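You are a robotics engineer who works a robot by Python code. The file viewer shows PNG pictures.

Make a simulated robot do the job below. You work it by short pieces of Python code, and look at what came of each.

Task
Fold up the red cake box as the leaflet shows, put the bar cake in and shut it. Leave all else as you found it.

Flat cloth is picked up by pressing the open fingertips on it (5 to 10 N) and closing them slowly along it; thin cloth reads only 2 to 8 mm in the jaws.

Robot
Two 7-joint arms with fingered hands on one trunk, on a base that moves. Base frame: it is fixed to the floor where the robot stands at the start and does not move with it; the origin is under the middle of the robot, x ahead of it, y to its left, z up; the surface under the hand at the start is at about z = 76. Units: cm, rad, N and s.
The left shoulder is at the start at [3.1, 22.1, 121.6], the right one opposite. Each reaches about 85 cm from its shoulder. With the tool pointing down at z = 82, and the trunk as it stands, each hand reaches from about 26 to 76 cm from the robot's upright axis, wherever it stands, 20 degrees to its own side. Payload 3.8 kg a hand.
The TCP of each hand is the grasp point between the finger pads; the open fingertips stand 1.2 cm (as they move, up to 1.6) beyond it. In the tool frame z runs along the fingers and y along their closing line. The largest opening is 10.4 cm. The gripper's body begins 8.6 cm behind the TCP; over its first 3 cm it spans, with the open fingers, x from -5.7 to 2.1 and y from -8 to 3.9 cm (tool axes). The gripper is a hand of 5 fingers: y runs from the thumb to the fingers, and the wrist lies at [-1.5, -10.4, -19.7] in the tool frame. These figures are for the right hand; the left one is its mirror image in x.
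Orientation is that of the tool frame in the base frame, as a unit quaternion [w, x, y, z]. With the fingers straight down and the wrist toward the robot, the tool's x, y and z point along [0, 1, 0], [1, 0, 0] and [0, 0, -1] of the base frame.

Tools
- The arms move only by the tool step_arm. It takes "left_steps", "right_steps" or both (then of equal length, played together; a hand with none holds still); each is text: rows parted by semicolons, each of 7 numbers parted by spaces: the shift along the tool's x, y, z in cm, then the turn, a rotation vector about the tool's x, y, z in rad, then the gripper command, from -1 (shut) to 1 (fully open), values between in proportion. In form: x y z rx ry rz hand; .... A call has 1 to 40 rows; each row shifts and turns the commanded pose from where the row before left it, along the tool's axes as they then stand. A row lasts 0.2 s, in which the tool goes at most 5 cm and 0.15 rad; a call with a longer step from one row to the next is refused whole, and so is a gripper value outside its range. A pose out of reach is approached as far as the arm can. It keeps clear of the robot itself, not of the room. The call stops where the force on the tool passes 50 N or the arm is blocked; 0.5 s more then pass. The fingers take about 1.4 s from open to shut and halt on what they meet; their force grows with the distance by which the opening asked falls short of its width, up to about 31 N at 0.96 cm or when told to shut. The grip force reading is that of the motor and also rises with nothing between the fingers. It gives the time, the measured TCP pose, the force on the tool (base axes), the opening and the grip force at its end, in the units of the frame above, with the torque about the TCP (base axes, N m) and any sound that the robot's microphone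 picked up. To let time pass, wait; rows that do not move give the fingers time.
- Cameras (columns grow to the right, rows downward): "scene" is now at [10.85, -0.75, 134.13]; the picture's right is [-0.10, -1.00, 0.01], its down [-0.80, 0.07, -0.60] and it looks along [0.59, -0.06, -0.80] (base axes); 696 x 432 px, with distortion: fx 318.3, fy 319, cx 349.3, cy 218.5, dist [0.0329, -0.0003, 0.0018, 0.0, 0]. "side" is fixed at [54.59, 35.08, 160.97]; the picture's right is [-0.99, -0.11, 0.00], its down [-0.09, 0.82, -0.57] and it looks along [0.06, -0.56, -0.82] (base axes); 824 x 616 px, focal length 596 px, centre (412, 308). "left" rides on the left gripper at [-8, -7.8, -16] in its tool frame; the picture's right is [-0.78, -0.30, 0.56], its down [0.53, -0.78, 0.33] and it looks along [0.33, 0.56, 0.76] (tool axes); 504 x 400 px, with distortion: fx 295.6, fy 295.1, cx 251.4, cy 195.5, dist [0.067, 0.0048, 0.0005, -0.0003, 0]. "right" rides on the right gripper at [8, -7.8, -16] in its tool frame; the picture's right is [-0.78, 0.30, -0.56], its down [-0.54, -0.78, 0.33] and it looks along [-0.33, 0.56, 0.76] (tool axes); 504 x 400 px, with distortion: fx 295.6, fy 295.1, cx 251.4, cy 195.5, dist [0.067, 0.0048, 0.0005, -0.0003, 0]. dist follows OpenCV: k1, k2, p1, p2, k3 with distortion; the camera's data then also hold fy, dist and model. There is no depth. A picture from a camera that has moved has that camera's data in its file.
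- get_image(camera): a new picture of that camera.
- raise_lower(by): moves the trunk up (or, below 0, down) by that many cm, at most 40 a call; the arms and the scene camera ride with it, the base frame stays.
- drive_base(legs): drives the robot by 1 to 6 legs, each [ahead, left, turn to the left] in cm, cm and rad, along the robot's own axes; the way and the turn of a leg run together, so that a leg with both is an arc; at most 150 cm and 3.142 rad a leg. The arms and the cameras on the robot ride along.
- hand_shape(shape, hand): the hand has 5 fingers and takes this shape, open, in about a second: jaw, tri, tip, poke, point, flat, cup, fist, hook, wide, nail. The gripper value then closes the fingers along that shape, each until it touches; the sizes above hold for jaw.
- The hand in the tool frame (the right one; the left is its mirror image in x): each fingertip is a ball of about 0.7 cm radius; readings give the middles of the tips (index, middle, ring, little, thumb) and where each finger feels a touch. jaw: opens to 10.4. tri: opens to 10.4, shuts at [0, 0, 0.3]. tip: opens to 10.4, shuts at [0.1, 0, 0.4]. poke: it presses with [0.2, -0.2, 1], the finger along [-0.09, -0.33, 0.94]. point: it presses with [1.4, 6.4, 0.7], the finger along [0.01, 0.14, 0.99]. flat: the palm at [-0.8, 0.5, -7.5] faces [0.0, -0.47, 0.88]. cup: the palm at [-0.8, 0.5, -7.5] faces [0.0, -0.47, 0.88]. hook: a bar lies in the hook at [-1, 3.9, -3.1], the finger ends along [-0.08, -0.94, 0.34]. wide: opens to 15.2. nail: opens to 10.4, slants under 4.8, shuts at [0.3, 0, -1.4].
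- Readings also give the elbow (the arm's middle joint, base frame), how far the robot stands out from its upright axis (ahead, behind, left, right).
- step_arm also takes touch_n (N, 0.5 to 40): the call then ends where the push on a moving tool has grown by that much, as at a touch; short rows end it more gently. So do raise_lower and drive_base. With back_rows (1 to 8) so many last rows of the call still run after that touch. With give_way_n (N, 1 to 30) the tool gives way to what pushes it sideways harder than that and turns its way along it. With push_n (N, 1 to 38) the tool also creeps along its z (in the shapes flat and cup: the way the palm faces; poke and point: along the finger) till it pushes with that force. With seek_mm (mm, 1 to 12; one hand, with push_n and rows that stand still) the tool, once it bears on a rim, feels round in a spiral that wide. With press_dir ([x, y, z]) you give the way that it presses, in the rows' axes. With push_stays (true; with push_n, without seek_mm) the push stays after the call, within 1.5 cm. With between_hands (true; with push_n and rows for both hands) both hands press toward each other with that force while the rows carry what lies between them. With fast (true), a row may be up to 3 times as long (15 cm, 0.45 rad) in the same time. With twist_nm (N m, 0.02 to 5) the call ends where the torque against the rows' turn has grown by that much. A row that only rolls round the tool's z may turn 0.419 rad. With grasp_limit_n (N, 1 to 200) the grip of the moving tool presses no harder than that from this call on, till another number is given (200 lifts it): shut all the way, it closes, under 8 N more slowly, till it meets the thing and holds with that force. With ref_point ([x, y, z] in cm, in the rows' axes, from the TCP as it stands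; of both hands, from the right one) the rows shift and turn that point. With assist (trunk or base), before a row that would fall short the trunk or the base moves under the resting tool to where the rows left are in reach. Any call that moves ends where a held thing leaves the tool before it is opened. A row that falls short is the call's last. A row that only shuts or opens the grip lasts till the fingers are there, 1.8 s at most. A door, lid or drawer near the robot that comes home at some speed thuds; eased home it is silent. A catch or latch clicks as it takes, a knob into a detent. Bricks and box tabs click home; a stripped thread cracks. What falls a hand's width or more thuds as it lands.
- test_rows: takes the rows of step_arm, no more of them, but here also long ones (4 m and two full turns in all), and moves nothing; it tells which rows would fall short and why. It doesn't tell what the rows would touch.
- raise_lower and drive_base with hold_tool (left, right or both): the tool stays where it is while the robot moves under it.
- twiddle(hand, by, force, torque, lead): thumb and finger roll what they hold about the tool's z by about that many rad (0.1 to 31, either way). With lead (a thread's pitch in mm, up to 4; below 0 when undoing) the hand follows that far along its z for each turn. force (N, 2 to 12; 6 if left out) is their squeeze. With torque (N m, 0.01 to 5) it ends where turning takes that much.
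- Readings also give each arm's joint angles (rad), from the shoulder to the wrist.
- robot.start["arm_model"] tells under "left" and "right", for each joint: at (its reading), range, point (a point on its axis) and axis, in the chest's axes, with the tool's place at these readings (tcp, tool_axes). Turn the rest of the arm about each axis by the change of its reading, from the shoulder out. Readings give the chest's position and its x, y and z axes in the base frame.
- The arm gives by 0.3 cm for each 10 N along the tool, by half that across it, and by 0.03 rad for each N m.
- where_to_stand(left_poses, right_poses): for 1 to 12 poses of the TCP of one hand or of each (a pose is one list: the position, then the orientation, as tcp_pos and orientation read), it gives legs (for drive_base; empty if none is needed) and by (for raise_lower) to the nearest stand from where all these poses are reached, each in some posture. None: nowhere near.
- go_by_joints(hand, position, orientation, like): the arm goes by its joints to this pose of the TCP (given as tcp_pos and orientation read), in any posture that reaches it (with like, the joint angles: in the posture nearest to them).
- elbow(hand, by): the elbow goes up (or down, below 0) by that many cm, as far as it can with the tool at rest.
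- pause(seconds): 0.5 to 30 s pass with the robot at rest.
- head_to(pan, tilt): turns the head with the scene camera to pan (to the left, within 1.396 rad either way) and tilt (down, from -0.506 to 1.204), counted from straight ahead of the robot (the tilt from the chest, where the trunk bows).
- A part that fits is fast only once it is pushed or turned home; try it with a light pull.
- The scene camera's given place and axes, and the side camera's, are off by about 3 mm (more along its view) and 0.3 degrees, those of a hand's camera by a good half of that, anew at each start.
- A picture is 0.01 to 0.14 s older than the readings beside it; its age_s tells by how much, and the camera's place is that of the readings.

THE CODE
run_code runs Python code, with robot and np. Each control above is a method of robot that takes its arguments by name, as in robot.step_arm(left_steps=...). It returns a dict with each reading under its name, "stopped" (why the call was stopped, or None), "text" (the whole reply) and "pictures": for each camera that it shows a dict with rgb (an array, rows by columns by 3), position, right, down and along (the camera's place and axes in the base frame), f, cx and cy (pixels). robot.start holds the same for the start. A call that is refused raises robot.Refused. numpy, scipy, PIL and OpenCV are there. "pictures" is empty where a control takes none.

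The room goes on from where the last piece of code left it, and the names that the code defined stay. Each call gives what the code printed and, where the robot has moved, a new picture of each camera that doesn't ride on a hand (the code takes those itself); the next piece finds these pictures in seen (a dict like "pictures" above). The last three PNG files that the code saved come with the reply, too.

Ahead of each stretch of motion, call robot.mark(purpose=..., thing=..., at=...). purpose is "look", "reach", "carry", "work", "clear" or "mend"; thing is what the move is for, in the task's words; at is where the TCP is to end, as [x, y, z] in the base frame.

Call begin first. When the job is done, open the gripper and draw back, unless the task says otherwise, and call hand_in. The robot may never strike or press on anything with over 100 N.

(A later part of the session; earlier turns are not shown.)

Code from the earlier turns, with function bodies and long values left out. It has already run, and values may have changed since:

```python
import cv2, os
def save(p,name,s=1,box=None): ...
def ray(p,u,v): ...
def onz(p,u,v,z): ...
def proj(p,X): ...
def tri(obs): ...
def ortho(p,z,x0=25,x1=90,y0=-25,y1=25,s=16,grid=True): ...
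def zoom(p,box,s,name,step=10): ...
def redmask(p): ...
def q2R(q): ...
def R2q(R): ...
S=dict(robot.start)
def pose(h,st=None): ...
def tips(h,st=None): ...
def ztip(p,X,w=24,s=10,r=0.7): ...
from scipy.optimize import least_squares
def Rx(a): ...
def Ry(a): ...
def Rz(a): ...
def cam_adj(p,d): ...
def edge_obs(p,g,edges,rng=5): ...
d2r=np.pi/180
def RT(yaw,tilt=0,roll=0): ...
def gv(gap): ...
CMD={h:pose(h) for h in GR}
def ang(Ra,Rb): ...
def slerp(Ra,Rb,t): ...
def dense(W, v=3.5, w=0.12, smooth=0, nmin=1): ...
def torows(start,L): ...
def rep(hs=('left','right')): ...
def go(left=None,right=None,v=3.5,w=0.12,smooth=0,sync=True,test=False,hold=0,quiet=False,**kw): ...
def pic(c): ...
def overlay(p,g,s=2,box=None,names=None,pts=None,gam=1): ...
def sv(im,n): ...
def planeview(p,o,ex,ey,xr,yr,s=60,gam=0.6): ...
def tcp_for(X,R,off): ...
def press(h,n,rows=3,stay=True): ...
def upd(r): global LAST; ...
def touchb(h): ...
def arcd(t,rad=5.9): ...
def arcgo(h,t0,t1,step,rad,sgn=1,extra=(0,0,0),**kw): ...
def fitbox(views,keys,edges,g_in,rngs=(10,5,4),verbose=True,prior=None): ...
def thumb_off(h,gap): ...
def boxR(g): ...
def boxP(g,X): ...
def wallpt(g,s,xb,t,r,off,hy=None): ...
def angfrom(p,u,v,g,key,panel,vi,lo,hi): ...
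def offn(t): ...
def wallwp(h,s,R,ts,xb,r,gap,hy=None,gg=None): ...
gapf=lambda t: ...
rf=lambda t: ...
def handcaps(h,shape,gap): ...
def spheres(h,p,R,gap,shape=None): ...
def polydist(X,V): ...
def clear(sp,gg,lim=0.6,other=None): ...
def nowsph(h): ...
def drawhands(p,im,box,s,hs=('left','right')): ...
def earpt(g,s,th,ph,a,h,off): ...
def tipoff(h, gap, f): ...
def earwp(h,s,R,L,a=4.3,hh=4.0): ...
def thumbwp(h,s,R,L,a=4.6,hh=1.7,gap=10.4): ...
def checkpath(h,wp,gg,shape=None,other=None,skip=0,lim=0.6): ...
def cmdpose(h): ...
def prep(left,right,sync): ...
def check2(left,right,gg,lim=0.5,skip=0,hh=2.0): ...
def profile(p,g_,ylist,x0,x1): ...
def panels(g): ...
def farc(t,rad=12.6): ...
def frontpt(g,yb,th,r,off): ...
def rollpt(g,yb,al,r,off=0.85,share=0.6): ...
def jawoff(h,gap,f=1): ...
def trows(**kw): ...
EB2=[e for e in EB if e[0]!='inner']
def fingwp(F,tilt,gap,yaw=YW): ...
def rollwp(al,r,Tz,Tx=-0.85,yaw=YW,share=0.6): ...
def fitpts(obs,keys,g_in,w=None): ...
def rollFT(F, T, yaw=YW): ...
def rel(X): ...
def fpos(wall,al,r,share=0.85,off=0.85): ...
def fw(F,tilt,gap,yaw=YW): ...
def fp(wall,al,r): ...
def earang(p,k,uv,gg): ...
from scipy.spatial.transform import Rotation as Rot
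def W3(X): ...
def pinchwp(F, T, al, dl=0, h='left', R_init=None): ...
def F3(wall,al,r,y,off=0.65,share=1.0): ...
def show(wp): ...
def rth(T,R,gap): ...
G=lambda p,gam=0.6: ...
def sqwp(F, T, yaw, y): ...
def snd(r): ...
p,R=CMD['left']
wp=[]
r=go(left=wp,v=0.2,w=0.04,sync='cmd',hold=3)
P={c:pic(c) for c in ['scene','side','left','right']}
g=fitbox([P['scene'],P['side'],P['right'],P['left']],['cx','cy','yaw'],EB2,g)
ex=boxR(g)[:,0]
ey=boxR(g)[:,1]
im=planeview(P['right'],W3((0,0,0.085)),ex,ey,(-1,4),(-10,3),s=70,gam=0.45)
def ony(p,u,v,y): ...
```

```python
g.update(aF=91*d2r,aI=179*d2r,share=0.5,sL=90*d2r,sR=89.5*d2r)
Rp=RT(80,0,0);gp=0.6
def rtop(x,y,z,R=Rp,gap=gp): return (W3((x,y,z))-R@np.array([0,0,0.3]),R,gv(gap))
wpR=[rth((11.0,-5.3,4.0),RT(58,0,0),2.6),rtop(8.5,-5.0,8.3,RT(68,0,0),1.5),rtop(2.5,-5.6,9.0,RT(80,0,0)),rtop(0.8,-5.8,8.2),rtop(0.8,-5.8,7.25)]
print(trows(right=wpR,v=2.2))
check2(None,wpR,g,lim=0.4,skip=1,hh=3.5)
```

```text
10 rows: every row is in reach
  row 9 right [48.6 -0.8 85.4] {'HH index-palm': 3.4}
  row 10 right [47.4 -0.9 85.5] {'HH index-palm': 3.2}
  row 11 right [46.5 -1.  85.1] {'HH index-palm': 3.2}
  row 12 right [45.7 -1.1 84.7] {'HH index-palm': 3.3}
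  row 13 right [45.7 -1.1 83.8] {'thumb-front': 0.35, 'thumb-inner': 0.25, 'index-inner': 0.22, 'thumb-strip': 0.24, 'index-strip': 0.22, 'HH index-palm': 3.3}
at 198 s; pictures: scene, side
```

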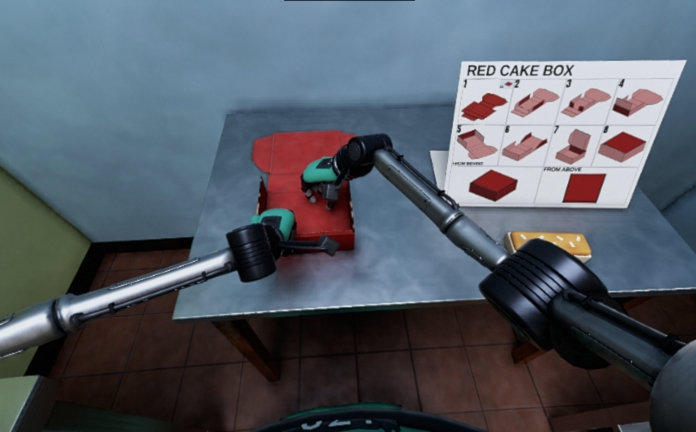

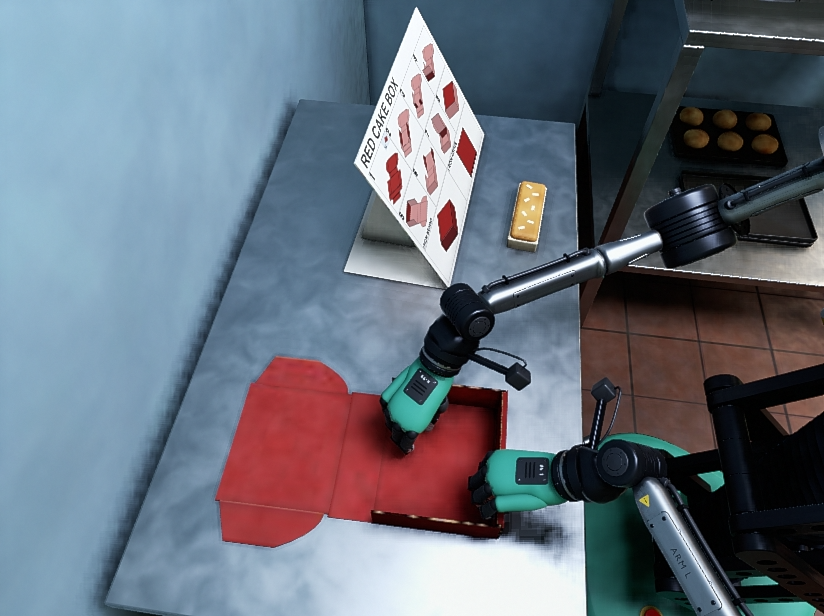

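```python
Rp=RT(88,0,0)
wpR=[rth((11.0,-5.3,4.0),RT(60,0,0),2.6),rtop(8.5,-5.0,8.3,RT(72,0,0),1.5),rtop(2.5,-5.8,8.8,RT(86,0,0)),rtop(0.8,-6.0,7.8,Rp)]
p,R=CMD['left'];pl=(p+[-0.3,0.03,0.1],R,-1.0)
print(trows(right=wpR,v=2.2))
robot.mark(purpose='reach',thing='top of the inner wall',at=wpR[-1][0].tolist())
r=go(left=[pl]*4,right=wpR,v=2.2,sync='cmd',hold=1);snd(r)
P={c:pic(c) for c in ['scene','side','left','right']}
g=fitbox([P['scene'],P['side'],P['right'],P['left']],['cx','cy','yaw'],EB2,g)
print([rel(t) for t in tips('left')],[rel(t) for t in tips('right')])
sv(overlay(P['side'],g,4,(360,340,600,580),gam=0.7),'a.png')
sv(overlay(P['right'],None,2,gam=0.5),'b.png')
sv(overlay(P['left'],None,2,gam=0.7),'c.png')
```

```text
9 rows: every row is in reach
t 200.5 stopped: None {'left_touch': [[-0.18, 0.74, 0.13], [1.0, 0.72, 0.14], [2.72, 0.55, -0.1], [4.37, 0.57, -1.29], [0.0, -0.21, 0.19]]}
  left tcp [45.28, 7.99, 78.63] F [-0.3, -3.0, 8.0] gap 1.17 30.9 thumb [44.58  8.1  78.65] index [46.35  7.71 78.52]
  right tcp [45.6, -1.56, 84.08] F [0.1, -0.3, -0.5] gap 0.4 0.1 thumb [45.54 -2.65 83.75] index [45.52 -0.45 83.62]
[]
fit 5.8 [45, 56, 6, 22] {'cx': 53.84, 'cy': 4.88, 'yaw': 0.82}
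[array([1.2 , 2.94, 2.32]), array([1.27, 4.19, 2.29]), array([1.35, 5.86, 2.59]), array([1.4 , 7.44, 3.7 ]), array([-0.56,  3.36,  2.45])] [array([ 0.25, -5.2 ,  7.42]), array([ 1.26, -6.81, 12.62]), array([ 2.84, -7.15, 13.46]), array([ 3.97, -7.34, 14.01]), array([ 0.24, -7.4 ,  7.55])]
at 201 s; pictures: scene, side, a.png, b.png, c.png
```

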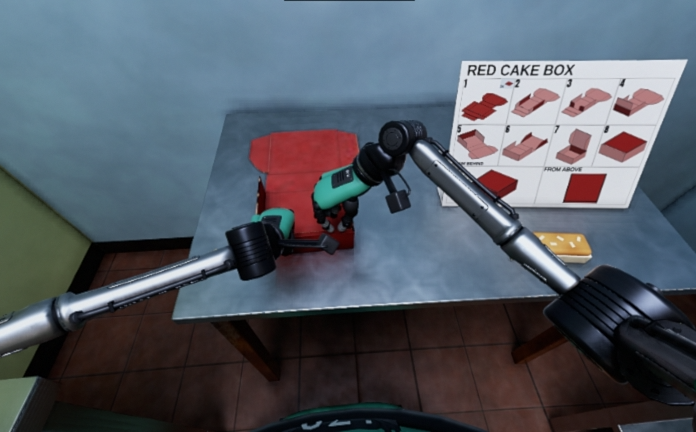

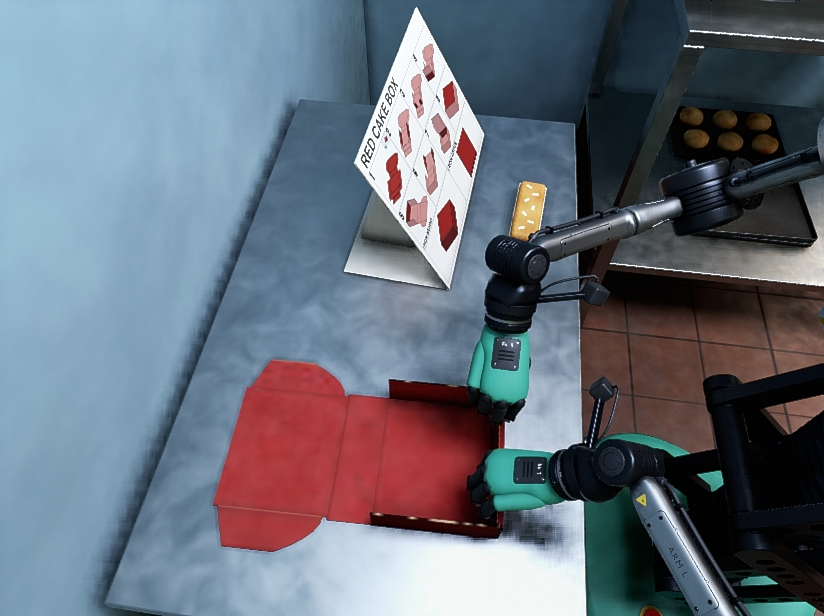

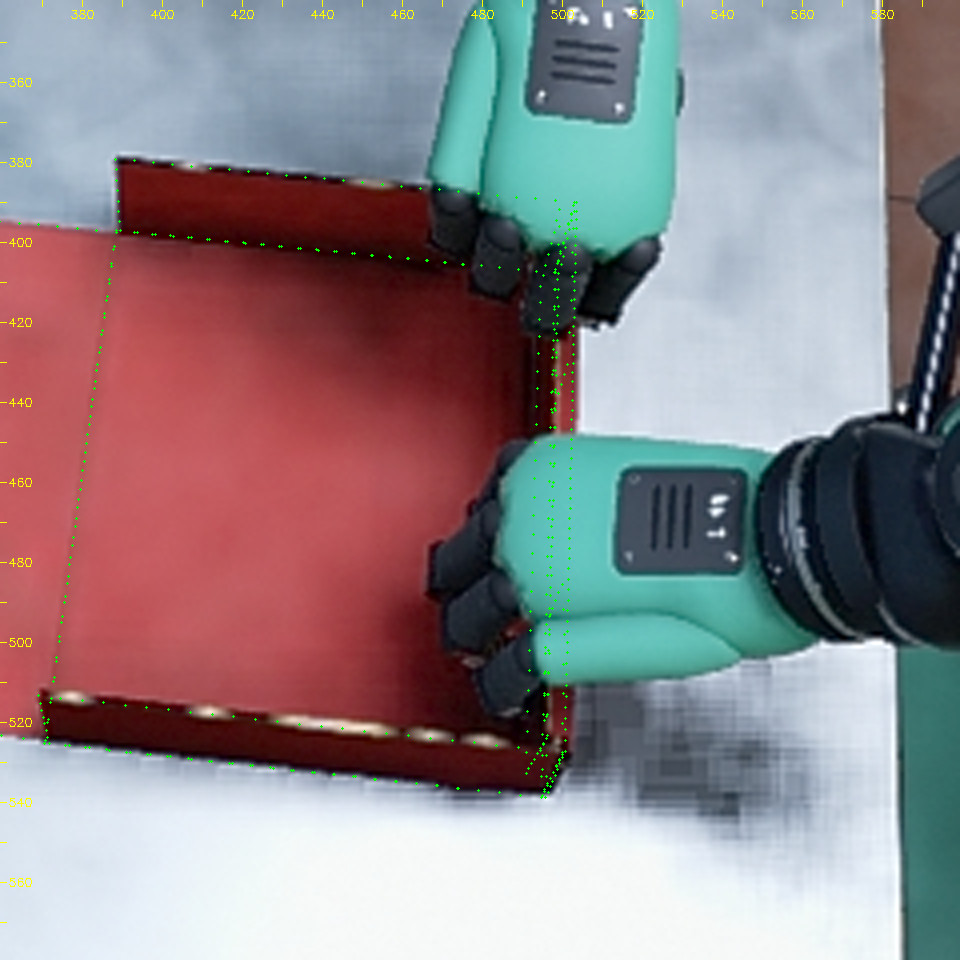

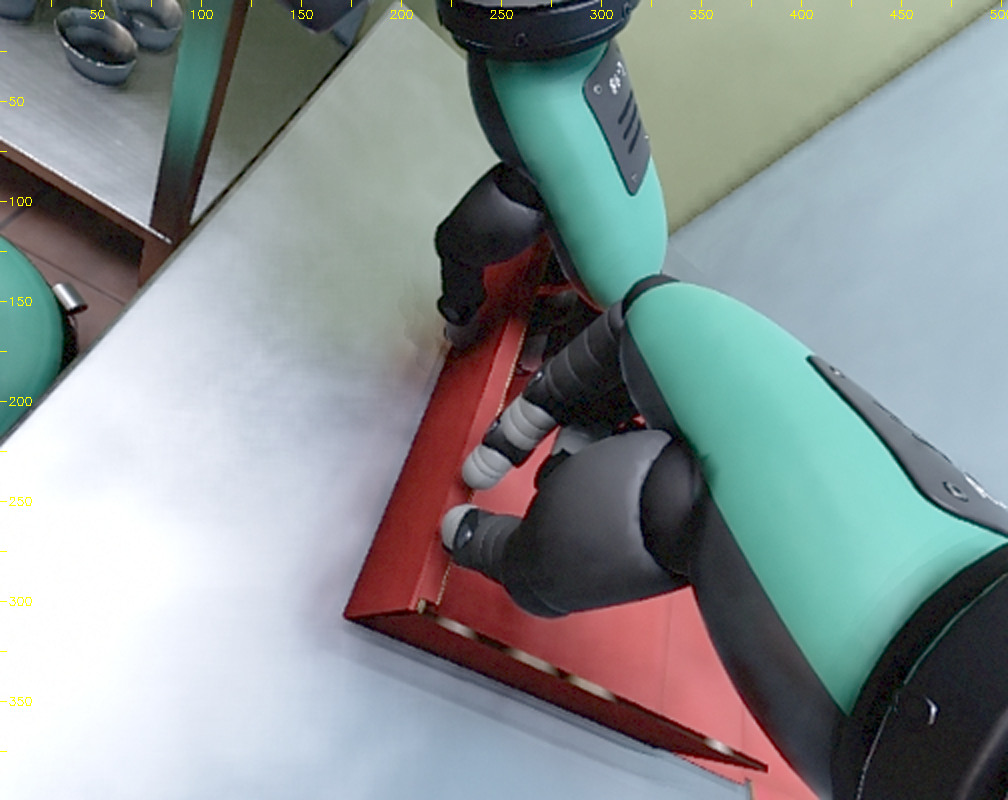

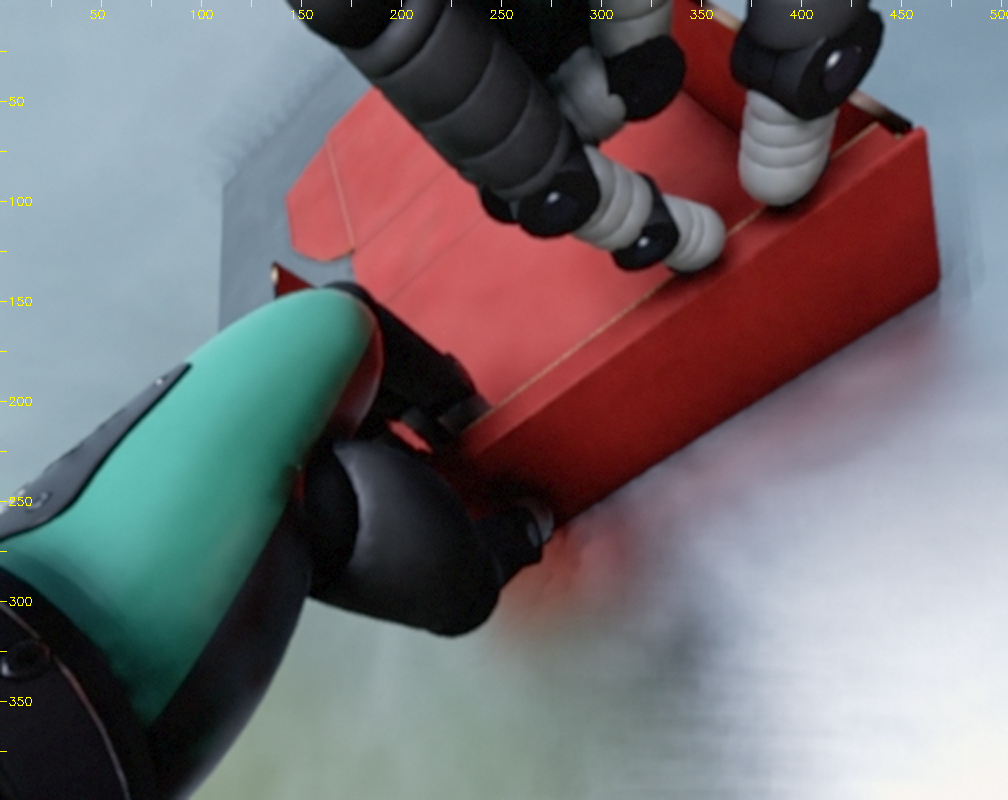

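```python
X,e=tri([(P['left'],438.5,61.5),(P['right'],220,302.5)]);print(rel(X),e)
X2,e=tri([(P['left'],460,64.5),(P['right'],207,304.5)]);print(rel(X2),e)
xt=float(rel(X)[0])-0.03
wp=[rtop(xt+0.08,-6.0,7.15,Rp)]
robot.mark(purpose='work',thing='top of the inner wall, press the tabs home',at=(wp[-1][0]-[0,0,0.4]).tolist())
r=go(right=wp,v=0.5,sync='cmd',quiet=True)
r=press('right',20,6,stay=False);snd(r)
print([rel(t) for t in tips('left')],[rel(t) for t in tips('right')])
print([k for k in r if k not in ('text',)][:6], r['text'][:200])
P={c:pic(c) for c in ['scene','side','left','right']}
sv(overlay(P['right'],None,2,gam=0.5),'b.png')
sv(overlay(P['left'],None,2,gam=0.7),'c.png')
```

```text
[ 0.41 -9.37  6.47] [4.2174049172320265, 2.6823740651138626]
[-0.3  -9.72  6.34] [4.015327113243853, 2.446707537933412]
t 203.2 stopped: None {'left_touch': [[-0.09, 0.81, 0.2], [1.12, 0.8, 0.14], [2.67, 0.6, -0.06], [4.21, 0.72, -1.23], [0.05, -0.03, -0.03]], 'right_touch': [[0.23, 1.1, 1.12], None, None, None, [-0.19, -1.14, 1.13]], 'heard': 'click, click'}
  left tcp [45.29, 8.1, 78.66] F [3.1, -3.0, 5.3] gap 1.2 31.3 thumb [44.68  8.23 78.59] index [46.48  7.98 78.54]
  right tcp [45.78, -1.04, 83.69] F [-2.1, -2.0, 21.7] gap 0.26 0.1 thumb [45.82 -1.89 83.4 ] index [45.76 -0.11 83.29]
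['left_mean force: [1.0, -0.22, 6.72]', 'right_mean force: [-1.27, -2.63, 17.03]', 'heard: click, click']
[array([1.33, 3.21, 2.34]), array([1.37, 4.49, 2.25]), array([1.32, 5.93, 2.58]), array([1.37, 7.57, 3.87]), array([-0.46,  3.49,  2.39])] [array([ 0.5 , -4.87,  7.09]), array([ 1.36, -6.28, 12.25]), array([ 2.9 , -6.62, 12.96]), array([ 4.03, -6.8 , 13.76]), array([ 0.53, -6.65,  7.2 ])]
['stopped', 'time_s', 'left_tcp_pos', 'left_orientation', 'left_ft_force', 'left_mean force'] time_s: 203.2
left_tcp_pos: [45.29, 8.1, 78.66]
left_orientation: [0.031, 0.724, 0.689, 0.027]
left_ft_force: [3.1, -3.0, 5.3]
left_mean force: [1.0, -0.22, 6.72]
left_torque: [-0.03, 0.02, -0.2]
left
at 203 s; pictures: scene, side, b.png, c.png
```

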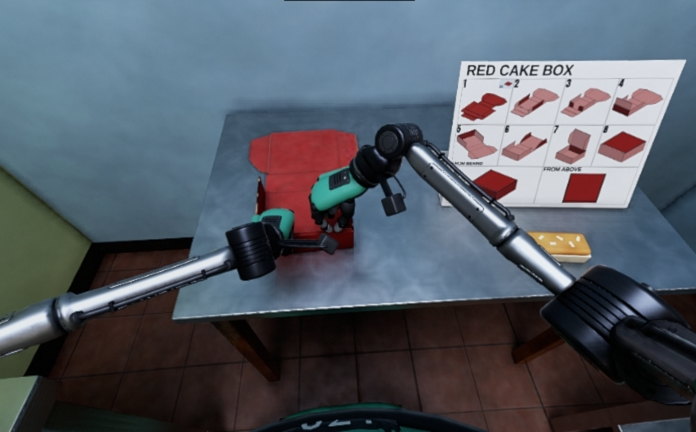

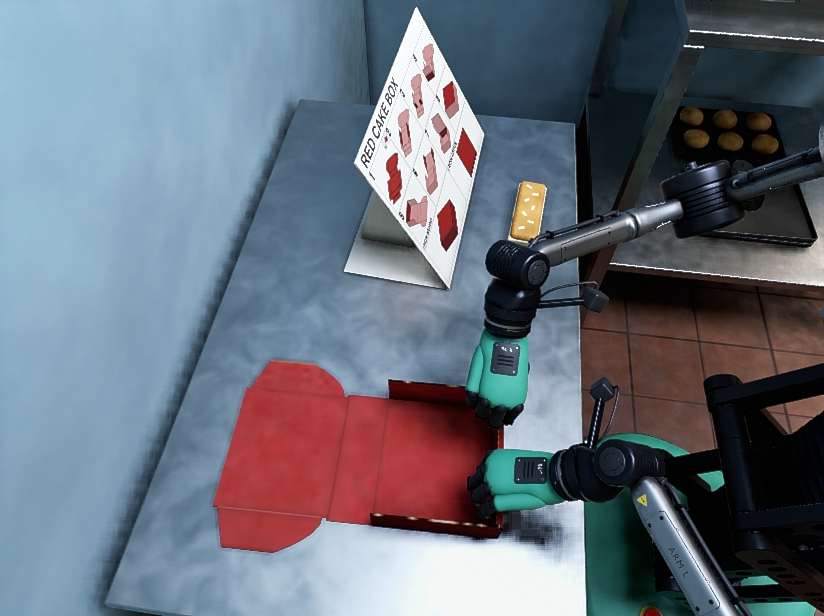

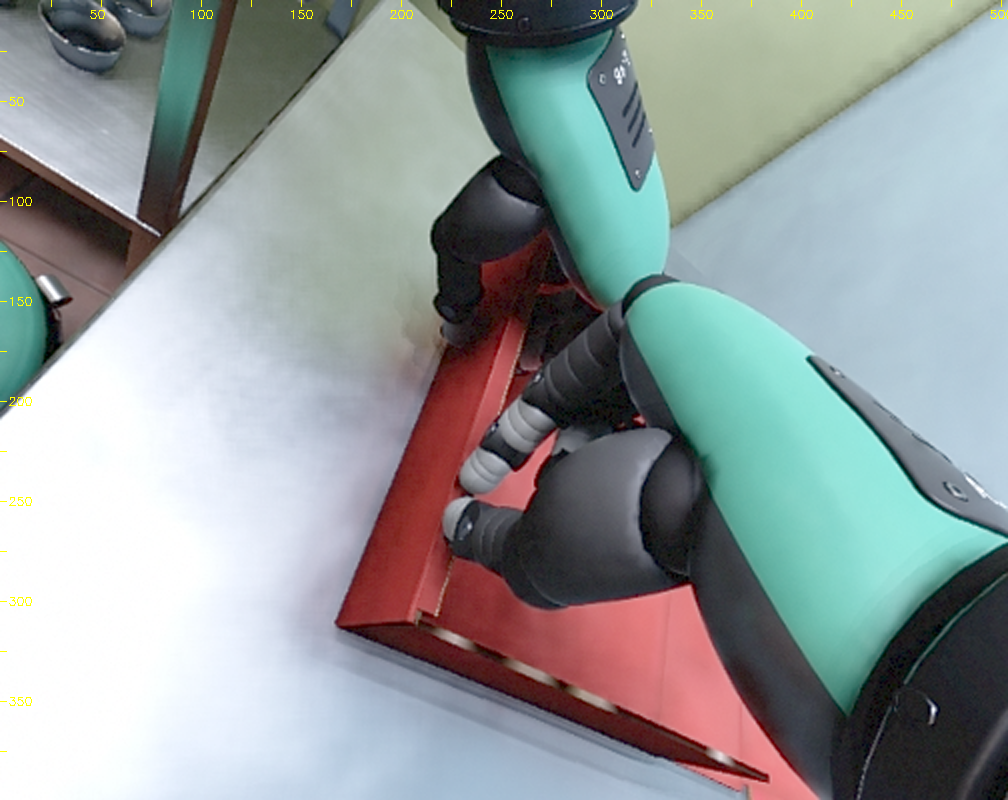

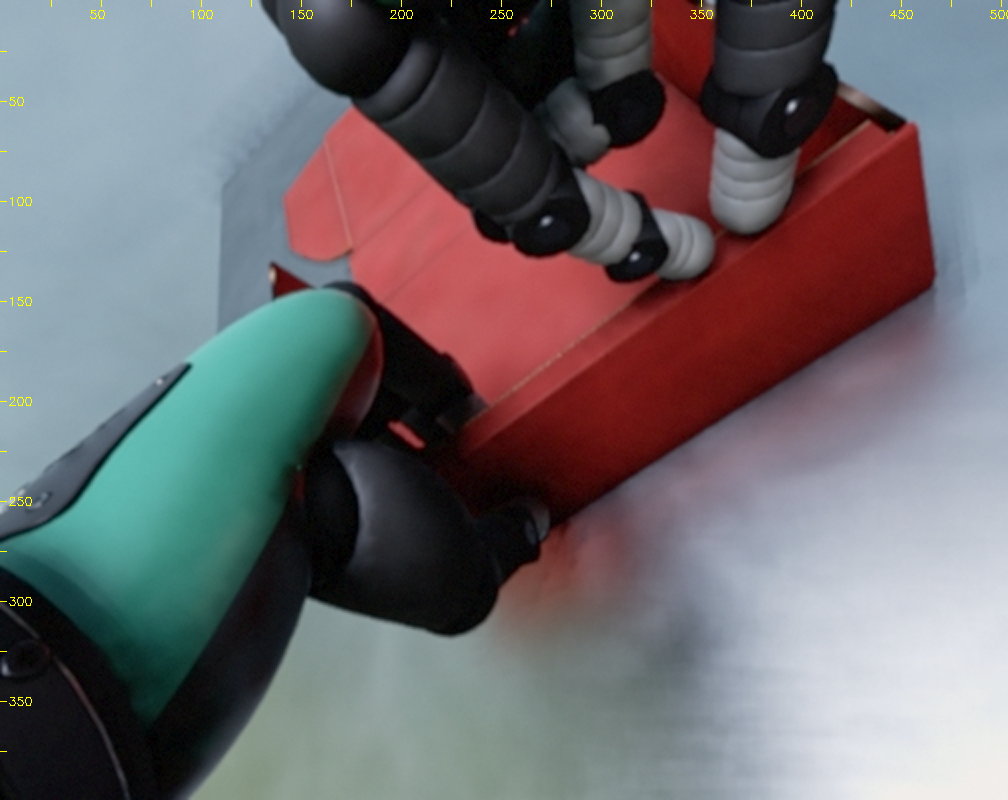

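```python
g=fitbox([P['scene'],P['side'],P['left']],['cx','cy','yaw'],EB2,g);g.update(aF=90*d2r,aI=180*d2r,sL=90*d2r,sR=90*d2r)
ex=np.array([1.,0,0]);ey=np.array([0,1.,0])
a=planeview(P['scene'],np.array([0,0,76.1]),ex,ey,(30,90),(18,34),s=16,gam=0.7)
b=planeview(P['side'],np.array([0,0,76.1]),ex,ey,(30,90),(18,34),s=16,gam=0.9)
sv(np.vstack([a,b]),'a.png')
def edgey(p,x):
    ys=np.arange(24,33,0.05);X=np.stack([np.full_like(ys,x),ys,np.full_like(ys,76.1)],1)
    uv=proj(p,X).astype(np.float32);v=cv2.remap(cv2.GaussianBlur(p['rgb'],(0,0),0.7).astype(np.float32),uv[None,:,0],uv[None,:,1],cv2.INTER_LINEAR)[0]
    d=np.linalg.norm(v[4:]-v[:-4],axis=1);return round(float(ys[2+d.argmax()]),2)
print([(x,edgey(P['scene'],x)) for x in (36,42,50,58,64,70,76,84)])
sv(zoom(G(P['scene'],0.9),(490,215,610,280),8,None),'b.png')
sv(zoom(G(P['side'],0.9),(490,170,565,265),9,None),'c.png')
```

```text
fit 24.4 [45, 56, 21] {'cx': 53.85, 'cy': 4.86, 'yaw': 1.07}
[(36, 29.2), (42, 24.8), (50, 28.95), (58, 28.5), (64, 28.45), (70, 28.5), (76, 28.5), (84, 28.45)]
at 203 s; pictures: a.png, b.png, c.png
```

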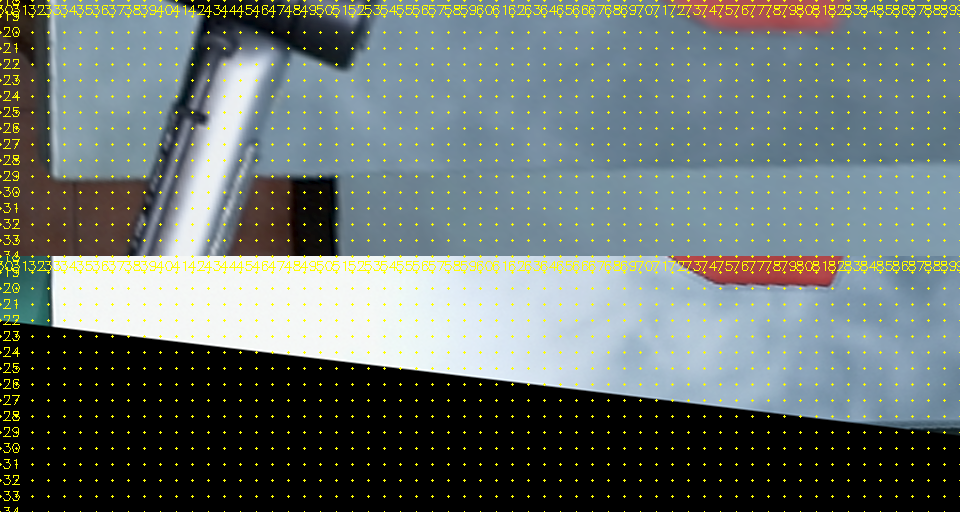

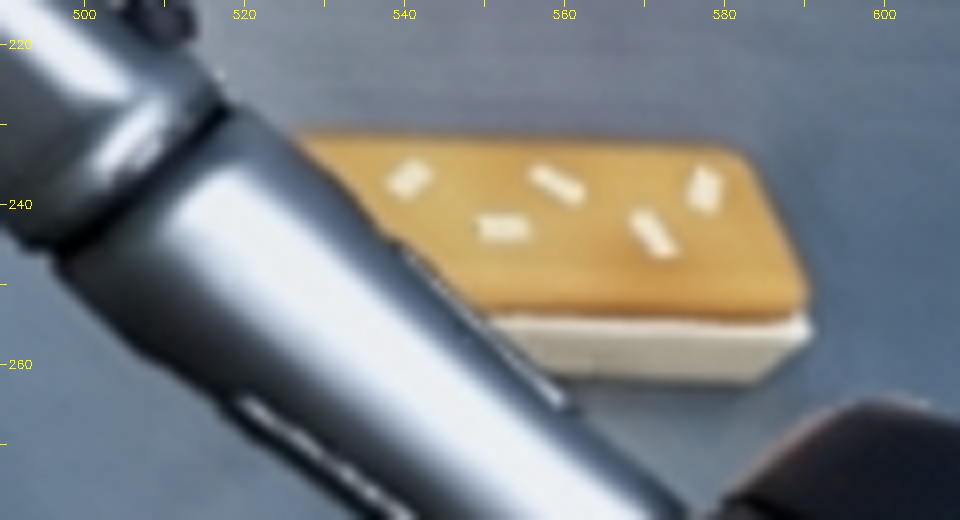

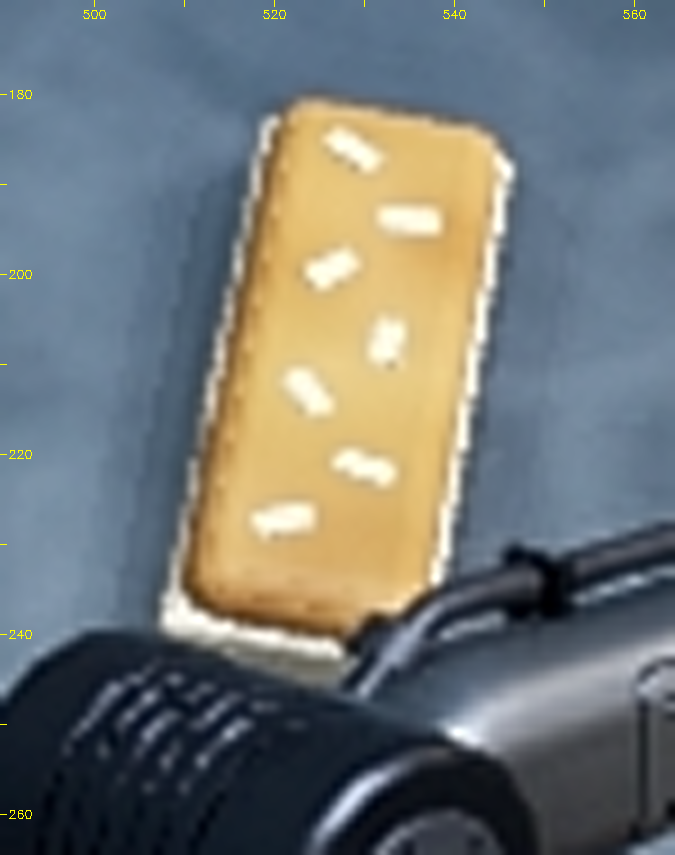

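```python
for z in (30,60,76,90): print(z,onz(P['scene'],55,378,z).round(0),onz(P['scene'],0,376,z).round(0))
sv(zoom(G(P['scene'],0.7),(0,300,330,432),3,None),'a.png')
sv(zoom(G(P['right'],0.7),(0,0,250,250),4,None),'b.png')
```

```text
30 [37. 81. 30.] [40. 96. 30.]
60 [30. 57. 60.] [31. 68. 60.]
76 [25. 45. 76.] [27. 53. 76.]
90 [22. 34. 90.] [23. 40. 90.]
at 203 s; pictures: a.png, b.png
```

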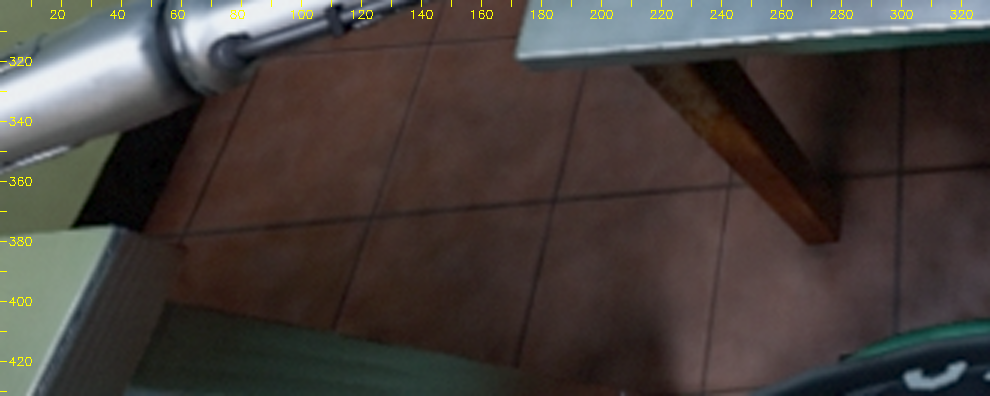

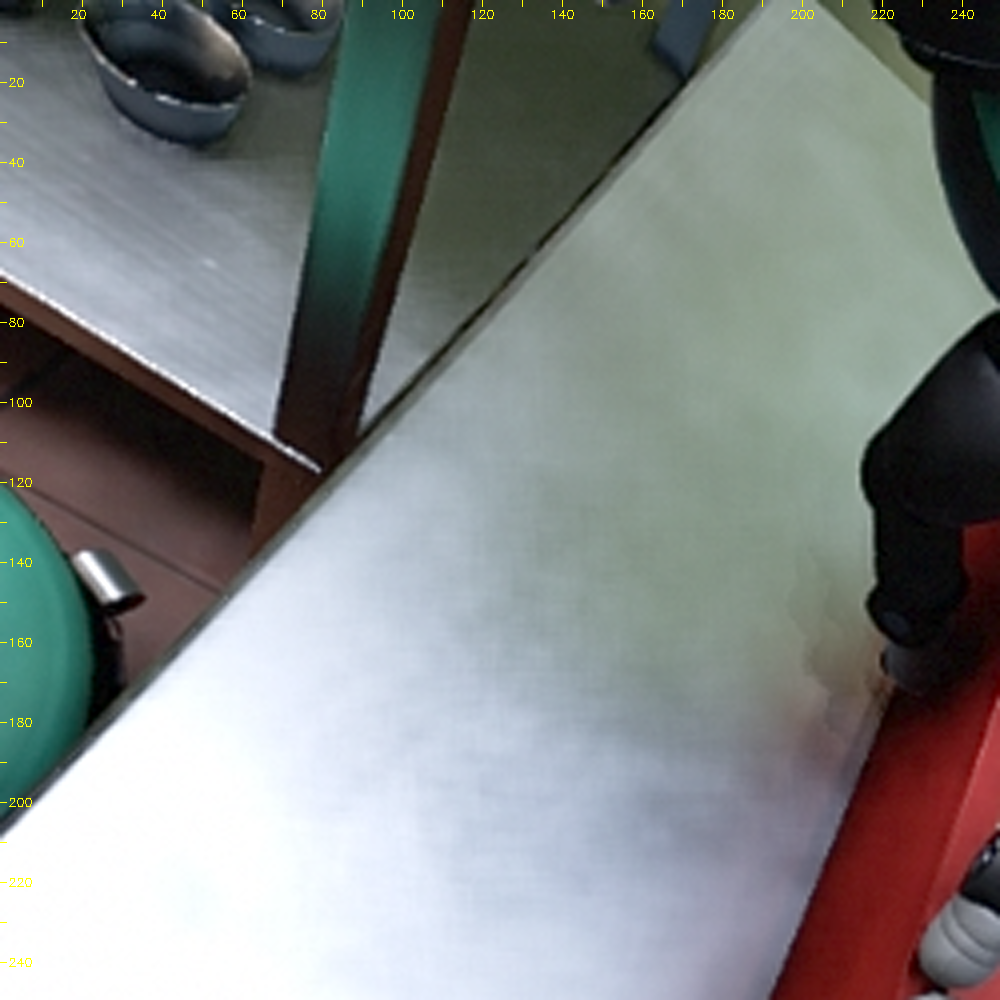

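```python
X,e=tri([(P['right'],80,117),(P['scene'],55,401)]);print('shelf corner',X.round(0),e)
for z in (70,76,80,85,90): print(z,onz(P['scene'],38,376,z).round(0))
def lidframe(gg):
    R0_=Rz(gg['yaw']);o=np.array([gg['cx'],gg['cy'],76.2])
    Rb=R0_@Ry(-gg['aB']);ol=o+R0_@[8.5,0,0]+Rb@[6.1,0,0]
    return ol,Rb@Ry(-gg['aL'])
def flappt(gg,s,a,f,r,off):
    ol,Rl=lidframe(gg);f=f*d2r
    return ol+Rl@[a,s*(9.3+r*np.cos(f)+off*np.sin(f)),r*np.sin(f)-off*np.cos(f)]
def thwp(h,X,R,gap): return (tcp_for(X,R,jawoff(h,gap,3)),R,gv(gap))
def P7(w): 
    q=Rot.from_matrix(w[1]).as_quat();return [float(x) for x in list(w[0])+[q[3],q[0],q[1],q[2]]]
gN=dict(g);gN.update(cx=45.0,cy=17.2,yaw=0)
Rk=[thwp('right',flappt(gN,-1,7.5,22,4.0,0.8),RT(62,45,0),4),thwp('right',flappt(gN,-1,7.5,60,4.0,0.8),RT(62,30,0),4),thwp('right',flappt(gN,-1,7.5,98,4.0,0.8),RT(62,12,0),4),
    thwp('right',boxP(gN,[21,-2,77]),RT(35,0,0),2.8)]
Lk=[thwp('left',flappt(gN,1,7.5,0,4.0,0.8),RT(-62,45,0),4),thwp('left',flappt(gN,1,7.5,98,4.0,0.8),RT(-62,12,0),4),thwp('left',boxP(gN,[21,2,77]),RT(-25,0,0),2.8)]
gC=dict(gN);gC.update(aB=48*d2r,aL=10*d2r)
Rk2=[thwp('right',flappt(gC,-1,12,47,3.3,0.8),RT(55,-10,0),5)];Lk2=[thwp('left',flappt(gC,1,12,47,3.3,0.8),RT(-55,-10,0),5)]
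cake=[(np.array([43,-43,78.5]),RT(0,0,0),1)]
for nm,l_,r_ in [('flaps',Lk,Rk),('close',Lk2,Rk2),('all',Lk+Lk2,Rk+Rk2+cake)]:
    print(nm,robot.where_to_stand(left_poses=[P7(w) for w in l_],right_poses=[P7(w) for w in r_])['text'])
for w in Rk+Rk2: print('R wrist',(w[0]+w[1]@[-1.5,-10.4,-19.7]).round(0))
for w in Lk+Lk2: print('L wrist',(w[0]+w[1]@[1.5,-10.4,-19.7]).round(0))
```

```text
shelf corner [25. 25. 74.] [155.73629486308664, 138.3518186553021]
70 [28. 53. 70.]
76 [26. 48. 76.]
80 [25. 44. 80.]
85 [24. 40. 85.]
90 [22. 36. 90.]
flaps legs: [[7.5, 7.5, 0.0]]
by: -20.0
close legs: [[7.5, 7.5, 0.0]]
by: -10.0
all legs: [[7.5, 7.5, 0.0]]
by: -20.0
R wrist [ 59. -14.  86.]
R wrist [ 61. -10.  93.]
R wrist [63. -3. 98.]
R wrist [60.  9. 97.]
R wrist [ 62.   1. 113.]
L wrist [59. 48. 84.]
L wrist [63. 38. 98.]
L wrist [59. 24. 97.]
L wrist [ 62.  33. 113.]
at 203 s; pictures: scene, side
```

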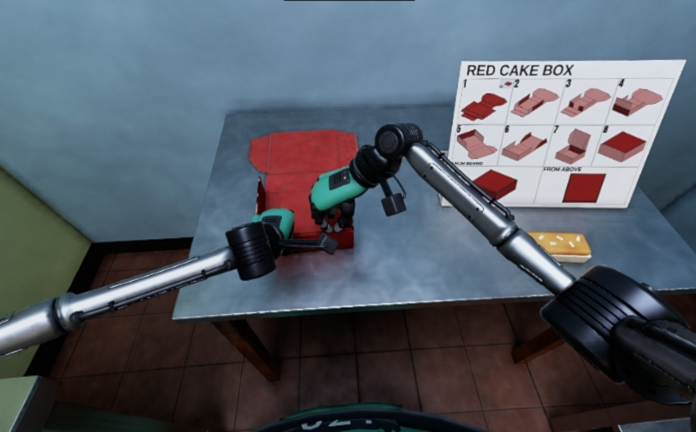

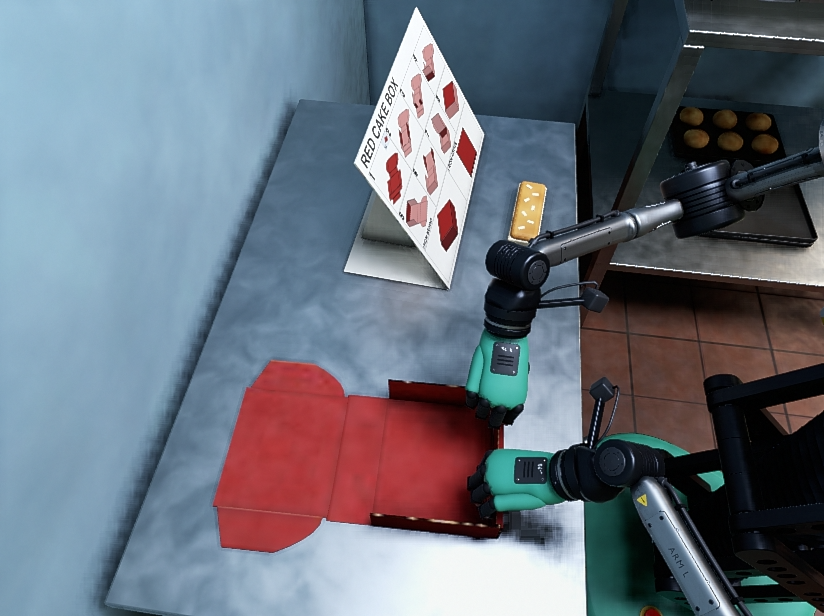

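```python
for z in (0,10,20,30,40): print(z,onz(P['right'],80,117,z).round(0),onz(P['scene'],55,401,z).round(0))
# leg plane in right camera
n=np.cross(ray(P['right'],79,110),ray(P['right'],97,5));o=P['right']['position']
for uv in [(38,376),(45,385)]:
    d=ray(P['scene'],*uv);t=(o-P['scene']['position'])@n/(d@n);print((P['scene']['position']+t*d).round(0),n.round(3))
print(robot.start['arm_model']['left'] if False else '')
```

```text
0 [16. 52.  0.] [ 38. 101.   0.]
10 [19. 46. 10.] [36. 94. 10.]
20 [21. 40. 20.] [34. 86. 20.]
30 [23. 34. 30.] [31. 78. 30.]
40 [25. 28. 40.] [29. 71. 40.]
[21. 33. 94.] [0.247 0.099 0.006]
[21. 34. 91.] [0.247 0.099 0.006]
at 203 s; pictures: none, as the robot has not moved
```

```python
print({h:[np.round(j['range'],2).tolist() for j in robot.start['arm_model'][h]['joints']] if 'joints' in robot.start['arm_model'][h] else robot.start['arm_model'][h] for h in ('left','right')})
gN=dict(g);gN.update(cx=44.8,cy=17.2,yaw=0)
def ws(h,w,dx=10):
    w=(w[0]-[dx,0,0],w[1],w[2]);return robot.where_to_stand(**{h+'_poses':[P7(w)]})['text'].replace('\n',' ')
gC=dict(gN);gC.update(aB=48*d2r,aL=10*d2r);gD=dict(gN);gD.update(aB=90*d2r,aL=50*d2r)
T={'L pinch':('left',(np.array([36.6,20.5,78.6]),RT(-3,4,0),0)),'L pinch tilt':('left',(np.array([36.2,20.5,78.6]),RT(-3,25,0),0)),
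'R under':('right',thwp('right',flappt(gN,-1,7.5,22,4.0,0.8),RT(62,45,0),4)),'R 98':('right',thwp('right',flappt(gN,-1,7.5,95,4.0,0.8),RT(62,15,0),4)),
'R press':('right',thwp('right',boxP(gN,[20,-3,77]),RT(50,0,0),2.8)),'L press':('left',thwp('left',boxP(gN,[21,2,77]),RT(-25,0,0),2.8)),
'L under':('left',thwp('left',flappt(gN,1,7.5,0,4.0,0.8),RT(-50,35,0),4)),'L under45':('left',thwp('left',flappt(gN,1,7.5,0,4.0,0.8),RT(-50,45,0),4)),'L 95':('left',thwp('left',flappt(gN,1,7.5,95,4.0,0.8),RT(-75,8,0),4)),
'L 95b':('left',thwp('left',flappt(gN,1,7.5,90,3.0,0.8),RT(-90,0,0),0.2)),
'L raise':('left',(np.array([50.3,26.5,90]),Ry(-80*d2r)@RT(-85,0,0),0)),
'R floor':('right',thwp('right',boxP(gN,[0,-4,77]),RT(50,0,0),2.8)),
'cake pick':('right',(np.array([43,-43,78.5]),RT(0,0,0),1)),'cake put':('right',(np.array([45,17.2,78.6]),RT(0,0,0),1)),
'R close0':('right',thwp('right',flappt(gC,-1,11.5,47,3.3,0.8),RT(50,-5,0),5)),'L close0':('left',thwp('left',flappt(gC,1,11.5,47,3.3,0.8),RT(-50,-5,0),5)),
'R close1':('right',thwp('right',flappt(gD,-1,11.5,90,3.3,0.8),Ry(-35*d2r)@RT(36,0,0),4)),'L close1':('left',thwp('left',flappt(gD,1,11.5,90,3.3,0.8),Ry(-35*d2r)@RT(-36,0,0),4))}
for k,(h,w) in T.items(): print(k,w[0].round(0),ws(h,w))
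```

```text
{'left': {'at': [0.1412, 0.47019, -0.16371, 2.10504, 0.29182, -1.43239, 0.36739], 'range': [[-1.15192, 2.96706], [-0.40143, 2.56563], [-2.56563, 2.56563], [0.03491, 2.51327], [-2.86234, 2.86234], [-2.00713, 2.00713], [-3.00197, 3.00197]], 'point': [[3.98, 15.21, 0.02], [3.98, 22.11, 0.02], [5.08, 26.08, -7.71], [10.56, 34.91, -25.55], [20.62, 32.11, -22.39], [38.14, 24.18, -11.1], [41.77, 24.18, -15.23]], 'axis': [[0.0, -1.0, 0.0], [0.99, 0.0, 0.1409], [-0.1256, -0.4531, 0.8826], [-0.0983, -0.8796, -0.4655], [-0.7857, 0.3557, -0.5061], [-0.2699, -0.9333, -0.237], [-0.6597, 0.0, 0.7515]], 'slides': [False, False, False, False, False, False, False], 'tcp': [50.02, 22.68, -29.99], 'tool_axes': [[0.0, 1.0, 0.0], [0.9972, 0.0, 0.0746], [0.0746, 0.0, -0.9972]]}, 'right': {'at': [0.4866, 0.62971, -0.44087, 1.78076, 0.45221, -1.28753, 0.49934], 'range': [[-1.15192, 2.96706], [-0.40143, 2.56563], [-2.56563, 2.56563], [0.03491, 2.51327], [-2.86234, 2.86234], [-2.00713, 2.00713], [-3.00197, 3.00197]], 'point': [[3.98, -15.21, 0.02], [3.98, -22.11, 0.02], [7.29, -27.27, -6.23], [17.73, -38.29, -20.24], [27.97, -34.95, -18.56], [46.21, -24.69, -10.85], [49.84, -24.69, -14.99]], 'axis': [[0.0, -1.0, 0.0], [-0.8838, 0.0, -0.4678], [0.3781, -0.5889, -0.7143], [0.128, -0.7309, 0.6704], [0.8179, 0.4601, 0.3455], [0.3602, -0.8777, 0.3161], [0.6593, -0.0002, -0.7518]], 'slides': [False, False, False, False, False, False, False], 'tcp': [58.09, -23.2, -29.75], 'tool_axes': [[-0.0003, 1.0, -0.0005], [0.9973, 0.0003, 0.0741], [0.0741, -0.0004, -0.9973]]}}
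L pinch [37. 20. 79.] legs: [] by: 0.0
L pinch tilt [36. 20. 79.] legs: [] by: 0.0
R under [68.  5. 79.] legs: [] by: -10.0
R 98 [68. 10. 81.] legs: [] by: -20.0
R press [66. 16. 77.] legs: [] by: -20.0
L press [68. 18. 77.] legs: [] by: -10.0
L under [68. 29. 77.] legs: [] by: -20.0
L under45 [68. 29. 78.] legs: [] by: -20.0
L 95 [68. 24. 81.] legs: [] by: -20.0
L 95b [67. 26. 79.] legs: [] by: -20.0
L raise [50. 26. 90.] legs: [] by: 0.0
R floor [46. 15. 77.] legs: [[7.5, 0.0, 0.0]] by: 0.0
cake pick [ 43. -43.  78.] legs: [] by: 0.0
cake put [45. 17. 79.] legs: [[7.5, 0.0, 0.0]] by: 0.0
R close0 [64.  8. 91.] legs: [] by: -10.0
L close0 [64. 27. 91.] legs: [] by: 0.0
R close1 [44.  9. 89.] legs: [] by: 10.0
L close1 [44. 26. 89.] legs: [] by: 0.0
at 203 s; pictures: scene, side
```

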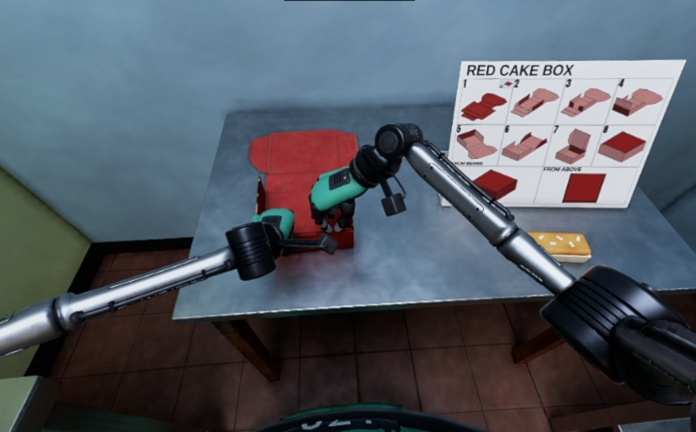

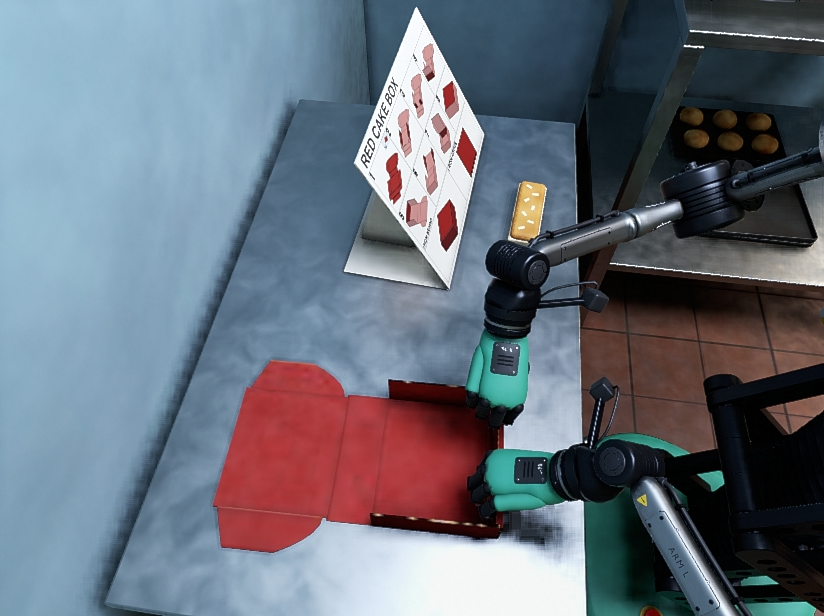

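```python
AM=robot.start['arm_model']
def fk(h,q,dx=0,dy=0,dz=0):
    m=AM[h];T_=np.eye(3);t=np.zeros(3);pts=[]
    for i in range(7):
        pt=np.array(m['point'][i]);ax=np.array(m['axis'][i]);ax=ax/np.linalg.norm(ax)
        pts.append(T_@pt+t)
        Q=Rot.from_rotvec(ax*(q[i]-m['at'][i])).as_matrix()
        t=t+T_@(pt-Q@pt);T_=T_@Q
    C=np.array(S['chest axes']).T;c0=np.array(S['chest position'])+[dx,dy,dz]
    return C@(T_@np.array(m['tcp'])+t)+c0,C@T_@np.array(m['tool_axes']).T,np.array(pts)@C.T+c0
for h in('left','right'): print(fk(h,S[h+'_joint angles'])[0].round(1),S[h+'_tcp_pos'],fk(h,S[h+'_joint angles'])[2][3].round(1),S[h+'_elbow'])
def ik(h,w,dx=0,dy=0,q0=None,dz=0):
    rg=np.array(AM[h]['range']);q0=np.array(S[h+'_joint angles'] if q0 is None else q0)
    def res(q):
        p,R,_=fk(h,q,dx,dy,dz);return np.r_[p-w[0],20*Rot.from_matrix(R.T@w[1]).as_rotvec(),0.03*(q-q0)]
    so=least_squares(res,np.clip(q0,rg[:,0]+.06,rg[:,1]-.06),bounds=(rg[:,0]+.05,rg[:,1]-.05));return so.x,np.linalg.norm(so.fun[:6])
for dx in (10,):
  for k,(h,w) in T.items():
    q,e=ik(h,w,dx);pts=fk(h,q,dx)[2]
    print(f'{k:14s} err {e:.2f} q',q.round(2),'elbow',pts[3].round(0),'d',np.linalg.norm(pts[5]-pts[1]).round(1))
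```

```text
[45.2  8.1 78.7] [45.29, 8.1, 78.66] [ 18.7  39.1 103.6] [19.04, 39.08, 103.44]
[45.8 -1.  83.7] [45.78, -1.04, 83.69] [ 19.9 -30.1  98.9] [20.07, -30.3, 98.88]
L pinch        err 0.00 q [ 0.5   1.37 -1.53  2.45 -0.29 -1.06  1.66] elbow [ 17.  50. 114.] d 26.9
L pinch tilt   err 0.00 q [ 0.39  1.3  -1.7   2.33 -0.98 -1.22  2.01] elbow [ 16.  49. 111.] d 30.0
R under        err 0.00 q [ 0.54 -0.07 -0.16  0.84  1.6  -0.89 -1.79] elbow [ 29. -20.  97.] d 59.0
R 98           err 0.00 q [ 0.77 -0.02 -0.65  0.96  0.99 -0.83 -0.8 ] elbow [ 33. -20. 101.] d 57.7
R press        err 0.00 q [ 0.93 -0.27 -0.83  0.6   0.62 -0.78 -0.27] elbow [ 35. -12. 105.] d 61.0
L press        err 0.00 q [ 0.94  0.73 -1.25  1.35  0.95 -0.66  0.25] elbow [ 32.  39. 107.] d 52.2
L under        err 0.00 q [ 0.89  0.77 -1.36  0.72 -0.03  0.88  1.03] elbow [ 30.  40. 106.] d 60.1
L under45      err 0.00 q [ 0.84  0.63 -1.27  0.45  0.07  1.13  0.92] elbow [ 31.  37. 104.] d 61.8
L 95           err 0.00 q [ 0.84  0.47 -0.44  0.8   1.43 -1.35 -1.48] elbow [ 33.  34. 104.] d 59.4
L 95b          err 0.00 q [ 1.36  0.47 -1.99  0.47 -0.49  1.23  1.25] elbow [ 39.  33. 113.] d 61.7
L raise        err 0.00 q [ 0.6   1.56 -1.52  2.1  -1.96 -0.73  1.56] elbow [ 15.  51. 119.] d 36.2
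R floor        err 0.00 q [ 0.24 -0.02 -0.87  1.65  0.11 -1.13  0.01] elbow [ 20. -19.  93.] d 46.4
cake pick      err 0.00 q [-0.31  0.14  0.64  2.03  0.65 -1.22 -0.53] elbow [  4. -28.  94.] d 37.8
cake put       err 0.00 q [ 0.33 -0.18 -1.13  1.5  -0.43 -1.5   1.13] elbow [ 21. -14.  95.] d 49.4
R close0       err 0.00 q [ 0.88  0.02 -0.73  1.33  0.61 -1.37 -0.11] elbow [ 36. -21. 103.] d 52.5
L close0       err 0.00 q [ 0.85  0.91 -0.73  1.51  1.38 -1.21 -0.53] elbow [ 28.  44. 109.] d 49.2
R close1       err 0.00 q [-0.13  0.19 -0.99  2.17 -0.77 -0.91  0.35] elbow [  9. -25.  93.] d 34.4
L close1       err 0.00 q [ 0.59  1.75 -1.52  2.43 -1.18 -0.6   1.93] elbow [ 12.  51. 124.] d 27.4
at 203 s; pictures: none, as the robot has not moved
```

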